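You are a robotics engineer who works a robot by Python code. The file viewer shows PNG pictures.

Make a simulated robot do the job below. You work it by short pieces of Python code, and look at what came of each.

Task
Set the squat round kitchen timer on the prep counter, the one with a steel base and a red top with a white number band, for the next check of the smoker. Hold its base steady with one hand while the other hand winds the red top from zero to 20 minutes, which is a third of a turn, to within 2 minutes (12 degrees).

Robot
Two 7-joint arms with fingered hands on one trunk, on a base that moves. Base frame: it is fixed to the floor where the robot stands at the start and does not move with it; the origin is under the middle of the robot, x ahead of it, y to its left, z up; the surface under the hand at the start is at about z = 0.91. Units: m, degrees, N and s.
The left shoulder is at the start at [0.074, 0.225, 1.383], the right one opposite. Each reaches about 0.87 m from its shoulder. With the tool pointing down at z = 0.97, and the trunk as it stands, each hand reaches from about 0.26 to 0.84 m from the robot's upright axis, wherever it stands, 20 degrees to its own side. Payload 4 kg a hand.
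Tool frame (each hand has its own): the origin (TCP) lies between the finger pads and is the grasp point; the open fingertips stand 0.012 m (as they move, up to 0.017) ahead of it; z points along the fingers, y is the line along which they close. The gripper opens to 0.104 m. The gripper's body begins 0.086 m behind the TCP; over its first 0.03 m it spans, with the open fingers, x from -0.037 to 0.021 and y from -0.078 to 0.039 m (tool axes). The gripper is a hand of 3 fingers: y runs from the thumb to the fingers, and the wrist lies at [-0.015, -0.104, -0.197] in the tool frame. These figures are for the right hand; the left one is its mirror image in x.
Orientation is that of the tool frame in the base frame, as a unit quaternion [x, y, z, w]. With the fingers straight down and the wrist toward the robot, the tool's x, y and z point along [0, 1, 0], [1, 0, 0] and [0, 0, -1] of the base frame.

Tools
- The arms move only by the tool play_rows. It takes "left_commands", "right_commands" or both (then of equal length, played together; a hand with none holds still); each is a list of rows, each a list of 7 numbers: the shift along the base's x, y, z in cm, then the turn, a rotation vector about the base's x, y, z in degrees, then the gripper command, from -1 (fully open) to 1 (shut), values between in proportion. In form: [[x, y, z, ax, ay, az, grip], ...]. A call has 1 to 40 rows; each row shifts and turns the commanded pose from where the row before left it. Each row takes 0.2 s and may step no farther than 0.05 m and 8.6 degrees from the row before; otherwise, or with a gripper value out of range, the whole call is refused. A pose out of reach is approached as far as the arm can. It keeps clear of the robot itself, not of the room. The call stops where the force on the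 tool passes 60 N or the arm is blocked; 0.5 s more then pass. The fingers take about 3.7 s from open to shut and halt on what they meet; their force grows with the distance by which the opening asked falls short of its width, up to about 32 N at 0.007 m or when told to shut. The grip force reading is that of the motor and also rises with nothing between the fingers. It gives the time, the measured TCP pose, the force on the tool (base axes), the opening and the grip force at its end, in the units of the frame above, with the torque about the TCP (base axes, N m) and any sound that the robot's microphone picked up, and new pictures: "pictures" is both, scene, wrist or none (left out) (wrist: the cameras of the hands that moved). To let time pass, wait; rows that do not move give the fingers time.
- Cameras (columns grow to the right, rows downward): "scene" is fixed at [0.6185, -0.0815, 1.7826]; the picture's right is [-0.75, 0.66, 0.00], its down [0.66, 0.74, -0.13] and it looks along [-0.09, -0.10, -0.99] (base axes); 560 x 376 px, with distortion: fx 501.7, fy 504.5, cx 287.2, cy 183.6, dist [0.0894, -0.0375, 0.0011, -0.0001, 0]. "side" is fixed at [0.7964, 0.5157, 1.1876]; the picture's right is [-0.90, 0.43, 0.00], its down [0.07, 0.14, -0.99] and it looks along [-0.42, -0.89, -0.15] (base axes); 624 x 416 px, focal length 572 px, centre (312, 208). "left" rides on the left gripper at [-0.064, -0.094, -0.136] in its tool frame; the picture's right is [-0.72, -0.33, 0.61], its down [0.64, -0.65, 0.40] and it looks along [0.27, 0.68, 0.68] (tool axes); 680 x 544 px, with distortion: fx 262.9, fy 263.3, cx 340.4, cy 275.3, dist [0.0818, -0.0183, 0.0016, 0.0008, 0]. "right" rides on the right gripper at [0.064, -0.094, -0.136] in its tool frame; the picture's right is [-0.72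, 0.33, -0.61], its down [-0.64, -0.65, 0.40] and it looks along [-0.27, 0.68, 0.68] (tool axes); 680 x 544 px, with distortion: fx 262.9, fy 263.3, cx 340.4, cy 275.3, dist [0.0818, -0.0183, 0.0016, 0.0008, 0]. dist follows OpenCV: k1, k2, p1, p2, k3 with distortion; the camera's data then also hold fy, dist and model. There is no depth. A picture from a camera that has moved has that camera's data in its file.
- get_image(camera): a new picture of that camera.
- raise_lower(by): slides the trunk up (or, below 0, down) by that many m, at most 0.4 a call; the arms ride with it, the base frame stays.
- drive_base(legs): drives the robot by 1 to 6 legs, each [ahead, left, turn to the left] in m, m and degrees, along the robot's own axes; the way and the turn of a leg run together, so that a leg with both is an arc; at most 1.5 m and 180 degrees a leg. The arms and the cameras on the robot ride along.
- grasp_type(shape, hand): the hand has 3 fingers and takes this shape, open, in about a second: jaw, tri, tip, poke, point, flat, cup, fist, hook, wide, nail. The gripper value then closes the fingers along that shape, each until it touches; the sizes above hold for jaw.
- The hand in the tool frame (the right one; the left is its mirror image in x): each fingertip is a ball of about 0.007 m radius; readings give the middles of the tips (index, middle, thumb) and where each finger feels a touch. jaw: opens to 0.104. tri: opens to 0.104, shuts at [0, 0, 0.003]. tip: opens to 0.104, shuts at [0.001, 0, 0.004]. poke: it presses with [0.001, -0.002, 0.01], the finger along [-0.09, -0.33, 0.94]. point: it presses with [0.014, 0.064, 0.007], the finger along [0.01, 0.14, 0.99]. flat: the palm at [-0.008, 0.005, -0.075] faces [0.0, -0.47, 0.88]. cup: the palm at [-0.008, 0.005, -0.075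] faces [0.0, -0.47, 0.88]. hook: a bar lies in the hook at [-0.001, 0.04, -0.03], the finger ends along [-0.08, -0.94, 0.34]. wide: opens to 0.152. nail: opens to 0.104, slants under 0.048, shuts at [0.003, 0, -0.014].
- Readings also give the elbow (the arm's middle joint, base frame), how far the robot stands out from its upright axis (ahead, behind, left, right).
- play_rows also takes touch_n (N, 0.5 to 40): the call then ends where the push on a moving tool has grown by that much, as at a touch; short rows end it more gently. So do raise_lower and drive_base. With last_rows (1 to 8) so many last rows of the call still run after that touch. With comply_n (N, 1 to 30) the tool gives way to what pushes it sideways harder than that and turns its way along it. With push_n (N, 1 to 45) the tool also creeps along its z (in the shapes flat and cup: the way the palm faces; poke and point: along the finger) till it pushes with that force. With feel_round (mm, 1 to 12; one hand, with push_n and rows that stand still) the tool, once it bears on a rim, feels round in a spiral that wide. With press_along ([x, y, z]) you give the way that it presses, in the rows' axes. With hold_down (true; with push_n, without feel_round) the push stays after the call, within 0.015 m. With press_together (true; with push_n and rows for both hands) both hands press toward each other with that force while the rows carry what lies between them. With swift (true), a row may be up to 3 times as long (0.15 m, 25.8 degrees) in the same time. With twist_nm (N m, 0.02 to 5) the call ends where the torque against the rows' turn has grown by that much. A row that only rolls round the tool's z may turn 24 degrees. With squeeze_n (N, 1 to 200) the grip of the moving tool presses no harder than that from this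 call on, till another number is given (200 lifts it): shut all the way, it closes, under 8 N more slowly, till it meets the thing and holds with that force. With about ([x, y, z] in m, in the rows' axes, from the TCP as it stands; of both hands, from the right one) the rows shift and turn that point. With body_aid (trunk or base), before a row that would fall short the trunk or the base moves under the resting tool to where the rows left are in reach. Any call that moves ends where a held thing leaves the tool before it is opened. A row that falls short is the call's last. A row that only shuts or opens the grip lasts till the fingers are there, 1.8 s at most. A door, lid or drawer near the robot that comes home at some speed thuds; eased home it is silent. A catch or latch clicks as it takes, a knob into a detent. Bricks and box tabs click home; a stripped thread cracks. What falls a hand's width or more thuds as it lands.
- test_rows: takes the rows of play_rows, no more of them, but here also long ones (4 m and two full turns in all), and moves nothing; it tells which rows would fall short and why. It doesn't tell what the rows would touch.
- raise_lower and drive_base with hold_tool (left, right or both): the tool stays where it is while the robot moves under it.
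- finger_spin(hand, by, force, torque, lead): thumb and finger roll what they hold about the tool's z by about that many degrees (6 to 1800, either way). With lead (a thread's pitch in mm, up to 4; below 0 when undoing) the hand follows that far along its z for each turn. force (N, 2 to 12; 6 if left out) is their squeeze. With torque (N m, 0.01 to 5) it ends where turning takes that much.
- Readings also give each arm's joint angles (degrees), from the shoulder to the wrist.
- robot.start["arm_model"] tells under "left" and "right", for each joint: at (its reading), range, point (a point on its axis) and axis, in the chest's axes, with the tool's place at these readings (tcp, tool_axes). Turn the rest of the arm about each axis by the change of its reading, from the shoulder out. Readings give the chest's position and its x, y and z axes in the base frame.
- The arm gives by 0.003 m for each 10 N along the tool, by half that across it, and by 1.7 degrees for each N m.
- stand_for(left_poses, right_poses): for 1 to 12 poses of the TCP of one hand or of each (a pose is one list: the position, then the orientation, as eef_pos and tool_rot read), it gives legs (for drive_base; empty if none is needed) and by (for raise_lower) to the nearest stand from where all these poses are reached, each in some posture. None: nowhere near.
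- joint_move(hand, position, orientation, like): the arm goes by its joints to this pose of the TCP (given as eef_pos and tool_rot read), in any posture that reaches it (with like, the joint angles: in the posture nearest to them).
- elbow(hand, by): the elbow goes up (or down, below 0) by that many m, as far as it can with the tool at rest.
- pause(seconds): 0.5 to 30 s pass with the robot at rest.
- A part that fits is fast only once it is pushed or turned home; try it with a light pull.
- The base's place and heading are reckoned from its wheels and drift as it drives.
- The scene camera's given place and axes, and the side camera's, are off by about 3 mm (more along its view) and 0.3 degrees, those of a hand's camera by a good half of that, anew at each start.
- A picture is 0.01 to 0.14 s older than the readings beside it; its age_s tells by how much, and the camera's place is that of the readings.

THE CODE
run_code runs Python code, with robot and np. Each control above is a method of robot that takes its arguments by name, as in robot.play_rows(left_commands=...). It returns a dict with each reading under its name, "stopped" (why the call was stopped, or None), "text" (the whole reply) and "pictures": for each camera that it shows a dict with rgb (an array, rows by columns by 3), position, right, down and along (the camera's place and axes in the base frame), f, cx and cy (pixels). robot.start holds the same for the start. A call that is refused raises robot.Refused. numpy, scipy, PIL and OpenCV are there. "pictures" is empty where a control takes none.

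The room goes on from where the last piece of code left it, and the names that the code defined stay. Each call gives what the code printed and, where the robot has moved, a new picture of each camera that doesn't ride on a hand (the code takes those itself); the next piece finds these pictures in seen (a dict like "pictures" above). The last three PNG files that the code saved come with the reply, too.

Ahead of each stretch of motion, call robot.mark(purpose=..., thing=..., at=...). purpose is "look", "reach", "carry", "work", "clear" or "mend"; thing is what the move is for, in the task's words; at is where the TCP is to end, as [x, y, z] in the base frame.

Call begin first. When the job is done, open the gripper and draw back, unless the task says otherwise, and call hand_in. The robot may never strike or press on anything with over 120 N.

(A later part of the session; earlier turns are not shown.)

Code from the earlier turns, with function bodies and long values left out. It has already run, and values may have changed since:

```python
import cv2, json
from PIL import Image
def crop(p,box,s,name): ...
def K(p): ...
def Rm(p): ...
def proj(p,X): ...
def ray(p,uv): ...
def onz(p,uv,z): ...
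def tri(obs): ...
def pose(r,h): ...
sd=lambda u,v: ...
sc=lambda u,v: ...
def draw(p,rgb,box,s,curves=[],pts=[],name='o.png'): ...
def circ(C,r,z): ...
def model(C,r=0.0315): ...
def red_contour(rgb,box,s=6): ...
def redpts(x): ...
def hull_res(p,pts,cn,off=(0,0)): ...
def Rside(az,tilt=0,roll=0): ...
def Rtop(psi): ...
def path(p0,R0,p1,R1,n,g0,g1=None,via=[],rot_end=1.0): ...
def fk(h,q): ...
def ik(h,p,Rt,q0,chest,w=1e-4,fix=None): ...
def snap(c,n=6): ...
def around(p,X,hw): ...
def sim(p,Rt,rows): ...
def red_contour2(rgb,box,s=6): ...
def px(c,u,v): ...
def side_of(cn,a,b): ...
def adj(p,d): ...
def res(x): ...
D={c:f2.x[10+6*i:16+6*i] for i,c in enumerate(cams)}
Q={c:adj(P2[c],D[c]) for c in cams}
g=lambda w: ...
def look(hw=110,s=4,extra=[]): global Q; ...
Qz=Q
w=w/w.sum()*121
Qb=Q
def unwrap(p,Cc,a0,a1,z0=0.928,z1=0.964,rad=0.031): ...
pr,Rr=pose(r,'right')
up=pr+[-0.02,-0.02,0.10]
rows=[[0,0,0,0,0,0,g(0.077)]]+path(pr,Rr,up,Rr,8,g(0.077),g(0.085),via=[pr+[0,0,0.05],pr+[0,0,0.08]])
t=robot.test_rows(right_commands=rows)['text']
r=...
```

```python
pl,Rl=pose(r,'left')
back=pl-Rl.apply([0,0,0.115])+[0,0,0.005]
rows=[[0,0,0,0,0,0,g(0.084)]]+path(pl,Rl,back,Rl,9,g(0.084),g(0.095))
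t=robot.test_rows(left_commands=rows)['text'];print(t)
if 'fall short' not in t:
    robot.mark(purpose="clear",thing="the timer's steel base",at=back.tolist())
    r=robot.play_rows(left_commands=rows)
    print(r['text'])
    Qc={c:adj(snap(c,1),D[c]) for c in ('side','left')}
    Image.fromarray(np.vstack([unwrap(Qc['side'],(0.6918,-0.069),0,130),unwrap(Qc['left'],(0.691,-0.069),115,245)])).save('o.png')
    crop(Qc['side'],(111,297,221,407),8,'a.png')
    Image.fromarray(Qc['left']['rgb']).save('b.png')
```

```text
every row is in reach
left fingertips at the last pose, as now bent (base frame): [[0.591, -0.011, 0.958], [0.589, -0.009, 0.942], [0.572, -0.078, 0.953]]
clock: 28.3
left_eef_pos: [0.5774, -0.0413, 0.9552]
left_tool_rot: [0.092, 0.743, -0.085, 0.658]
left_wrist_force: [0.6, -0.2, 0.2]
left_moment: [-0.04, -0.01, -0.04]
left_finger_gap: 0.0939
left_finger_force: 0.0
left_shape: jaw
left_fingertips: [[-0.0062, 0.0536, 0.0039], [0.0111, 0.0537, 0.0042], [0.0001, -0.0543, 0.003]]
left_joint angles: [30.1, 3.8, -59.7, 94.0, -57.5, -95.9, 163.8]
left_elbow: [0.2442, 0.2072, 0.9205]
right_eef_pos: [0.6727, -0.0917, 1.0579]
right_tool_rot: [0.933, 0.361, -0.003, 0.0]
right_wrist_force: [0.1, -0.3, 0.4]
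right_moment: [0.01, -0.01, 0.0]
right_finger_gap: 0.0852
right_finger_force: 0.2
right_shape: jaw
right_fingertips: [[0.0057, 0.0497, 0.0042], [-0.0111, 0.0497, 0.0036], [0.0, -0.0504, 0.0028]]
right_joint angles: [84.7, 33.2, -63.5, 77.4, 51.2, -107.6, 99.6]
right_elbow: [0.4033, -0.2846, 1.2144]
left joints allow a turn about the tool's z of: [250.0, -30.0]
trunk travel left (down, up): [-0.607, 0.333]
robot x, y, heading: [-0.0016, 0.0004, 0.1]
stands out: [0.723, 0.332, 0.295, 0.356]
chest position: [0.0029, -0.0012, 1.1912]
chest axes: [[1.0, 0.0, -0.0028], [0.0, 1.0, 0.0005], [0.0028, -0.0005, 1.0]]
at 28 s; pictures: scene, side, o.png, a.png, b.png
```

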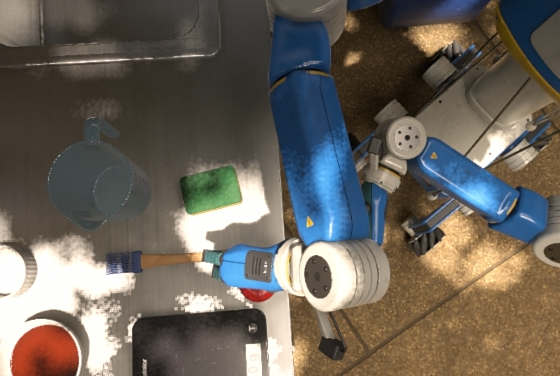

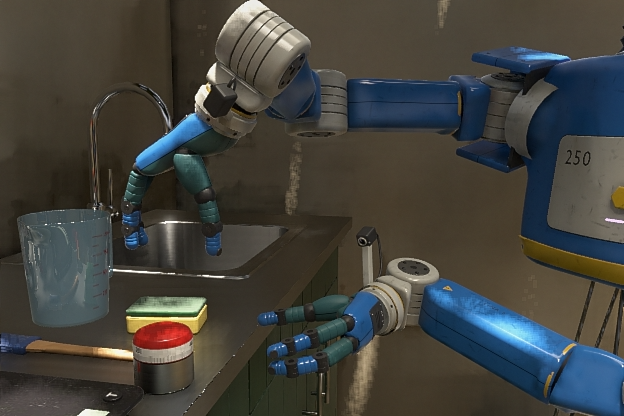

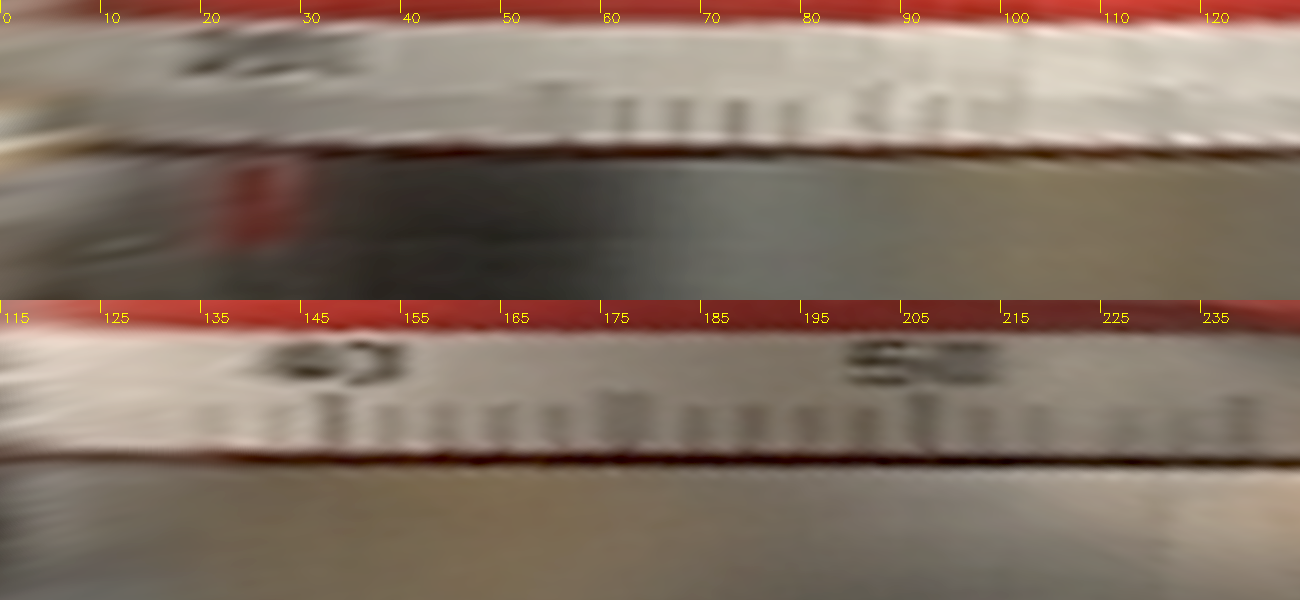

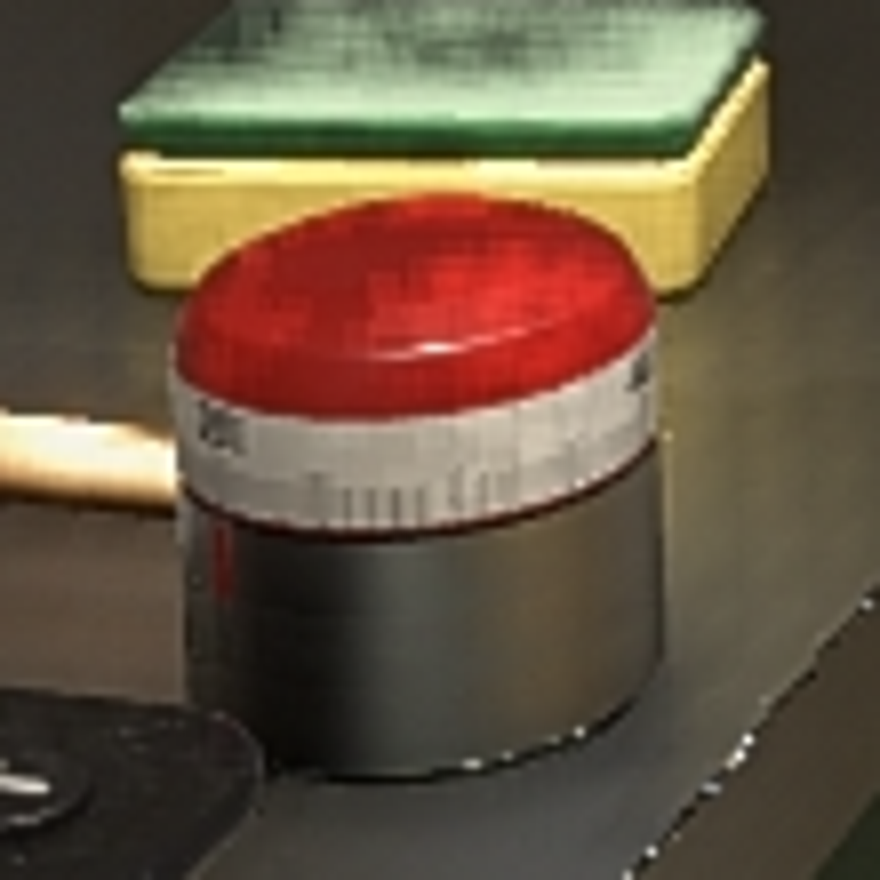

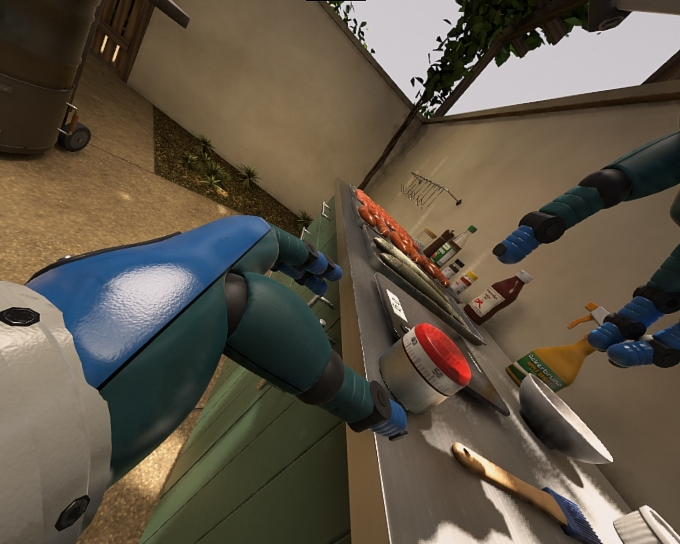

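Request:
hand_in()

```text
Handed in.
```

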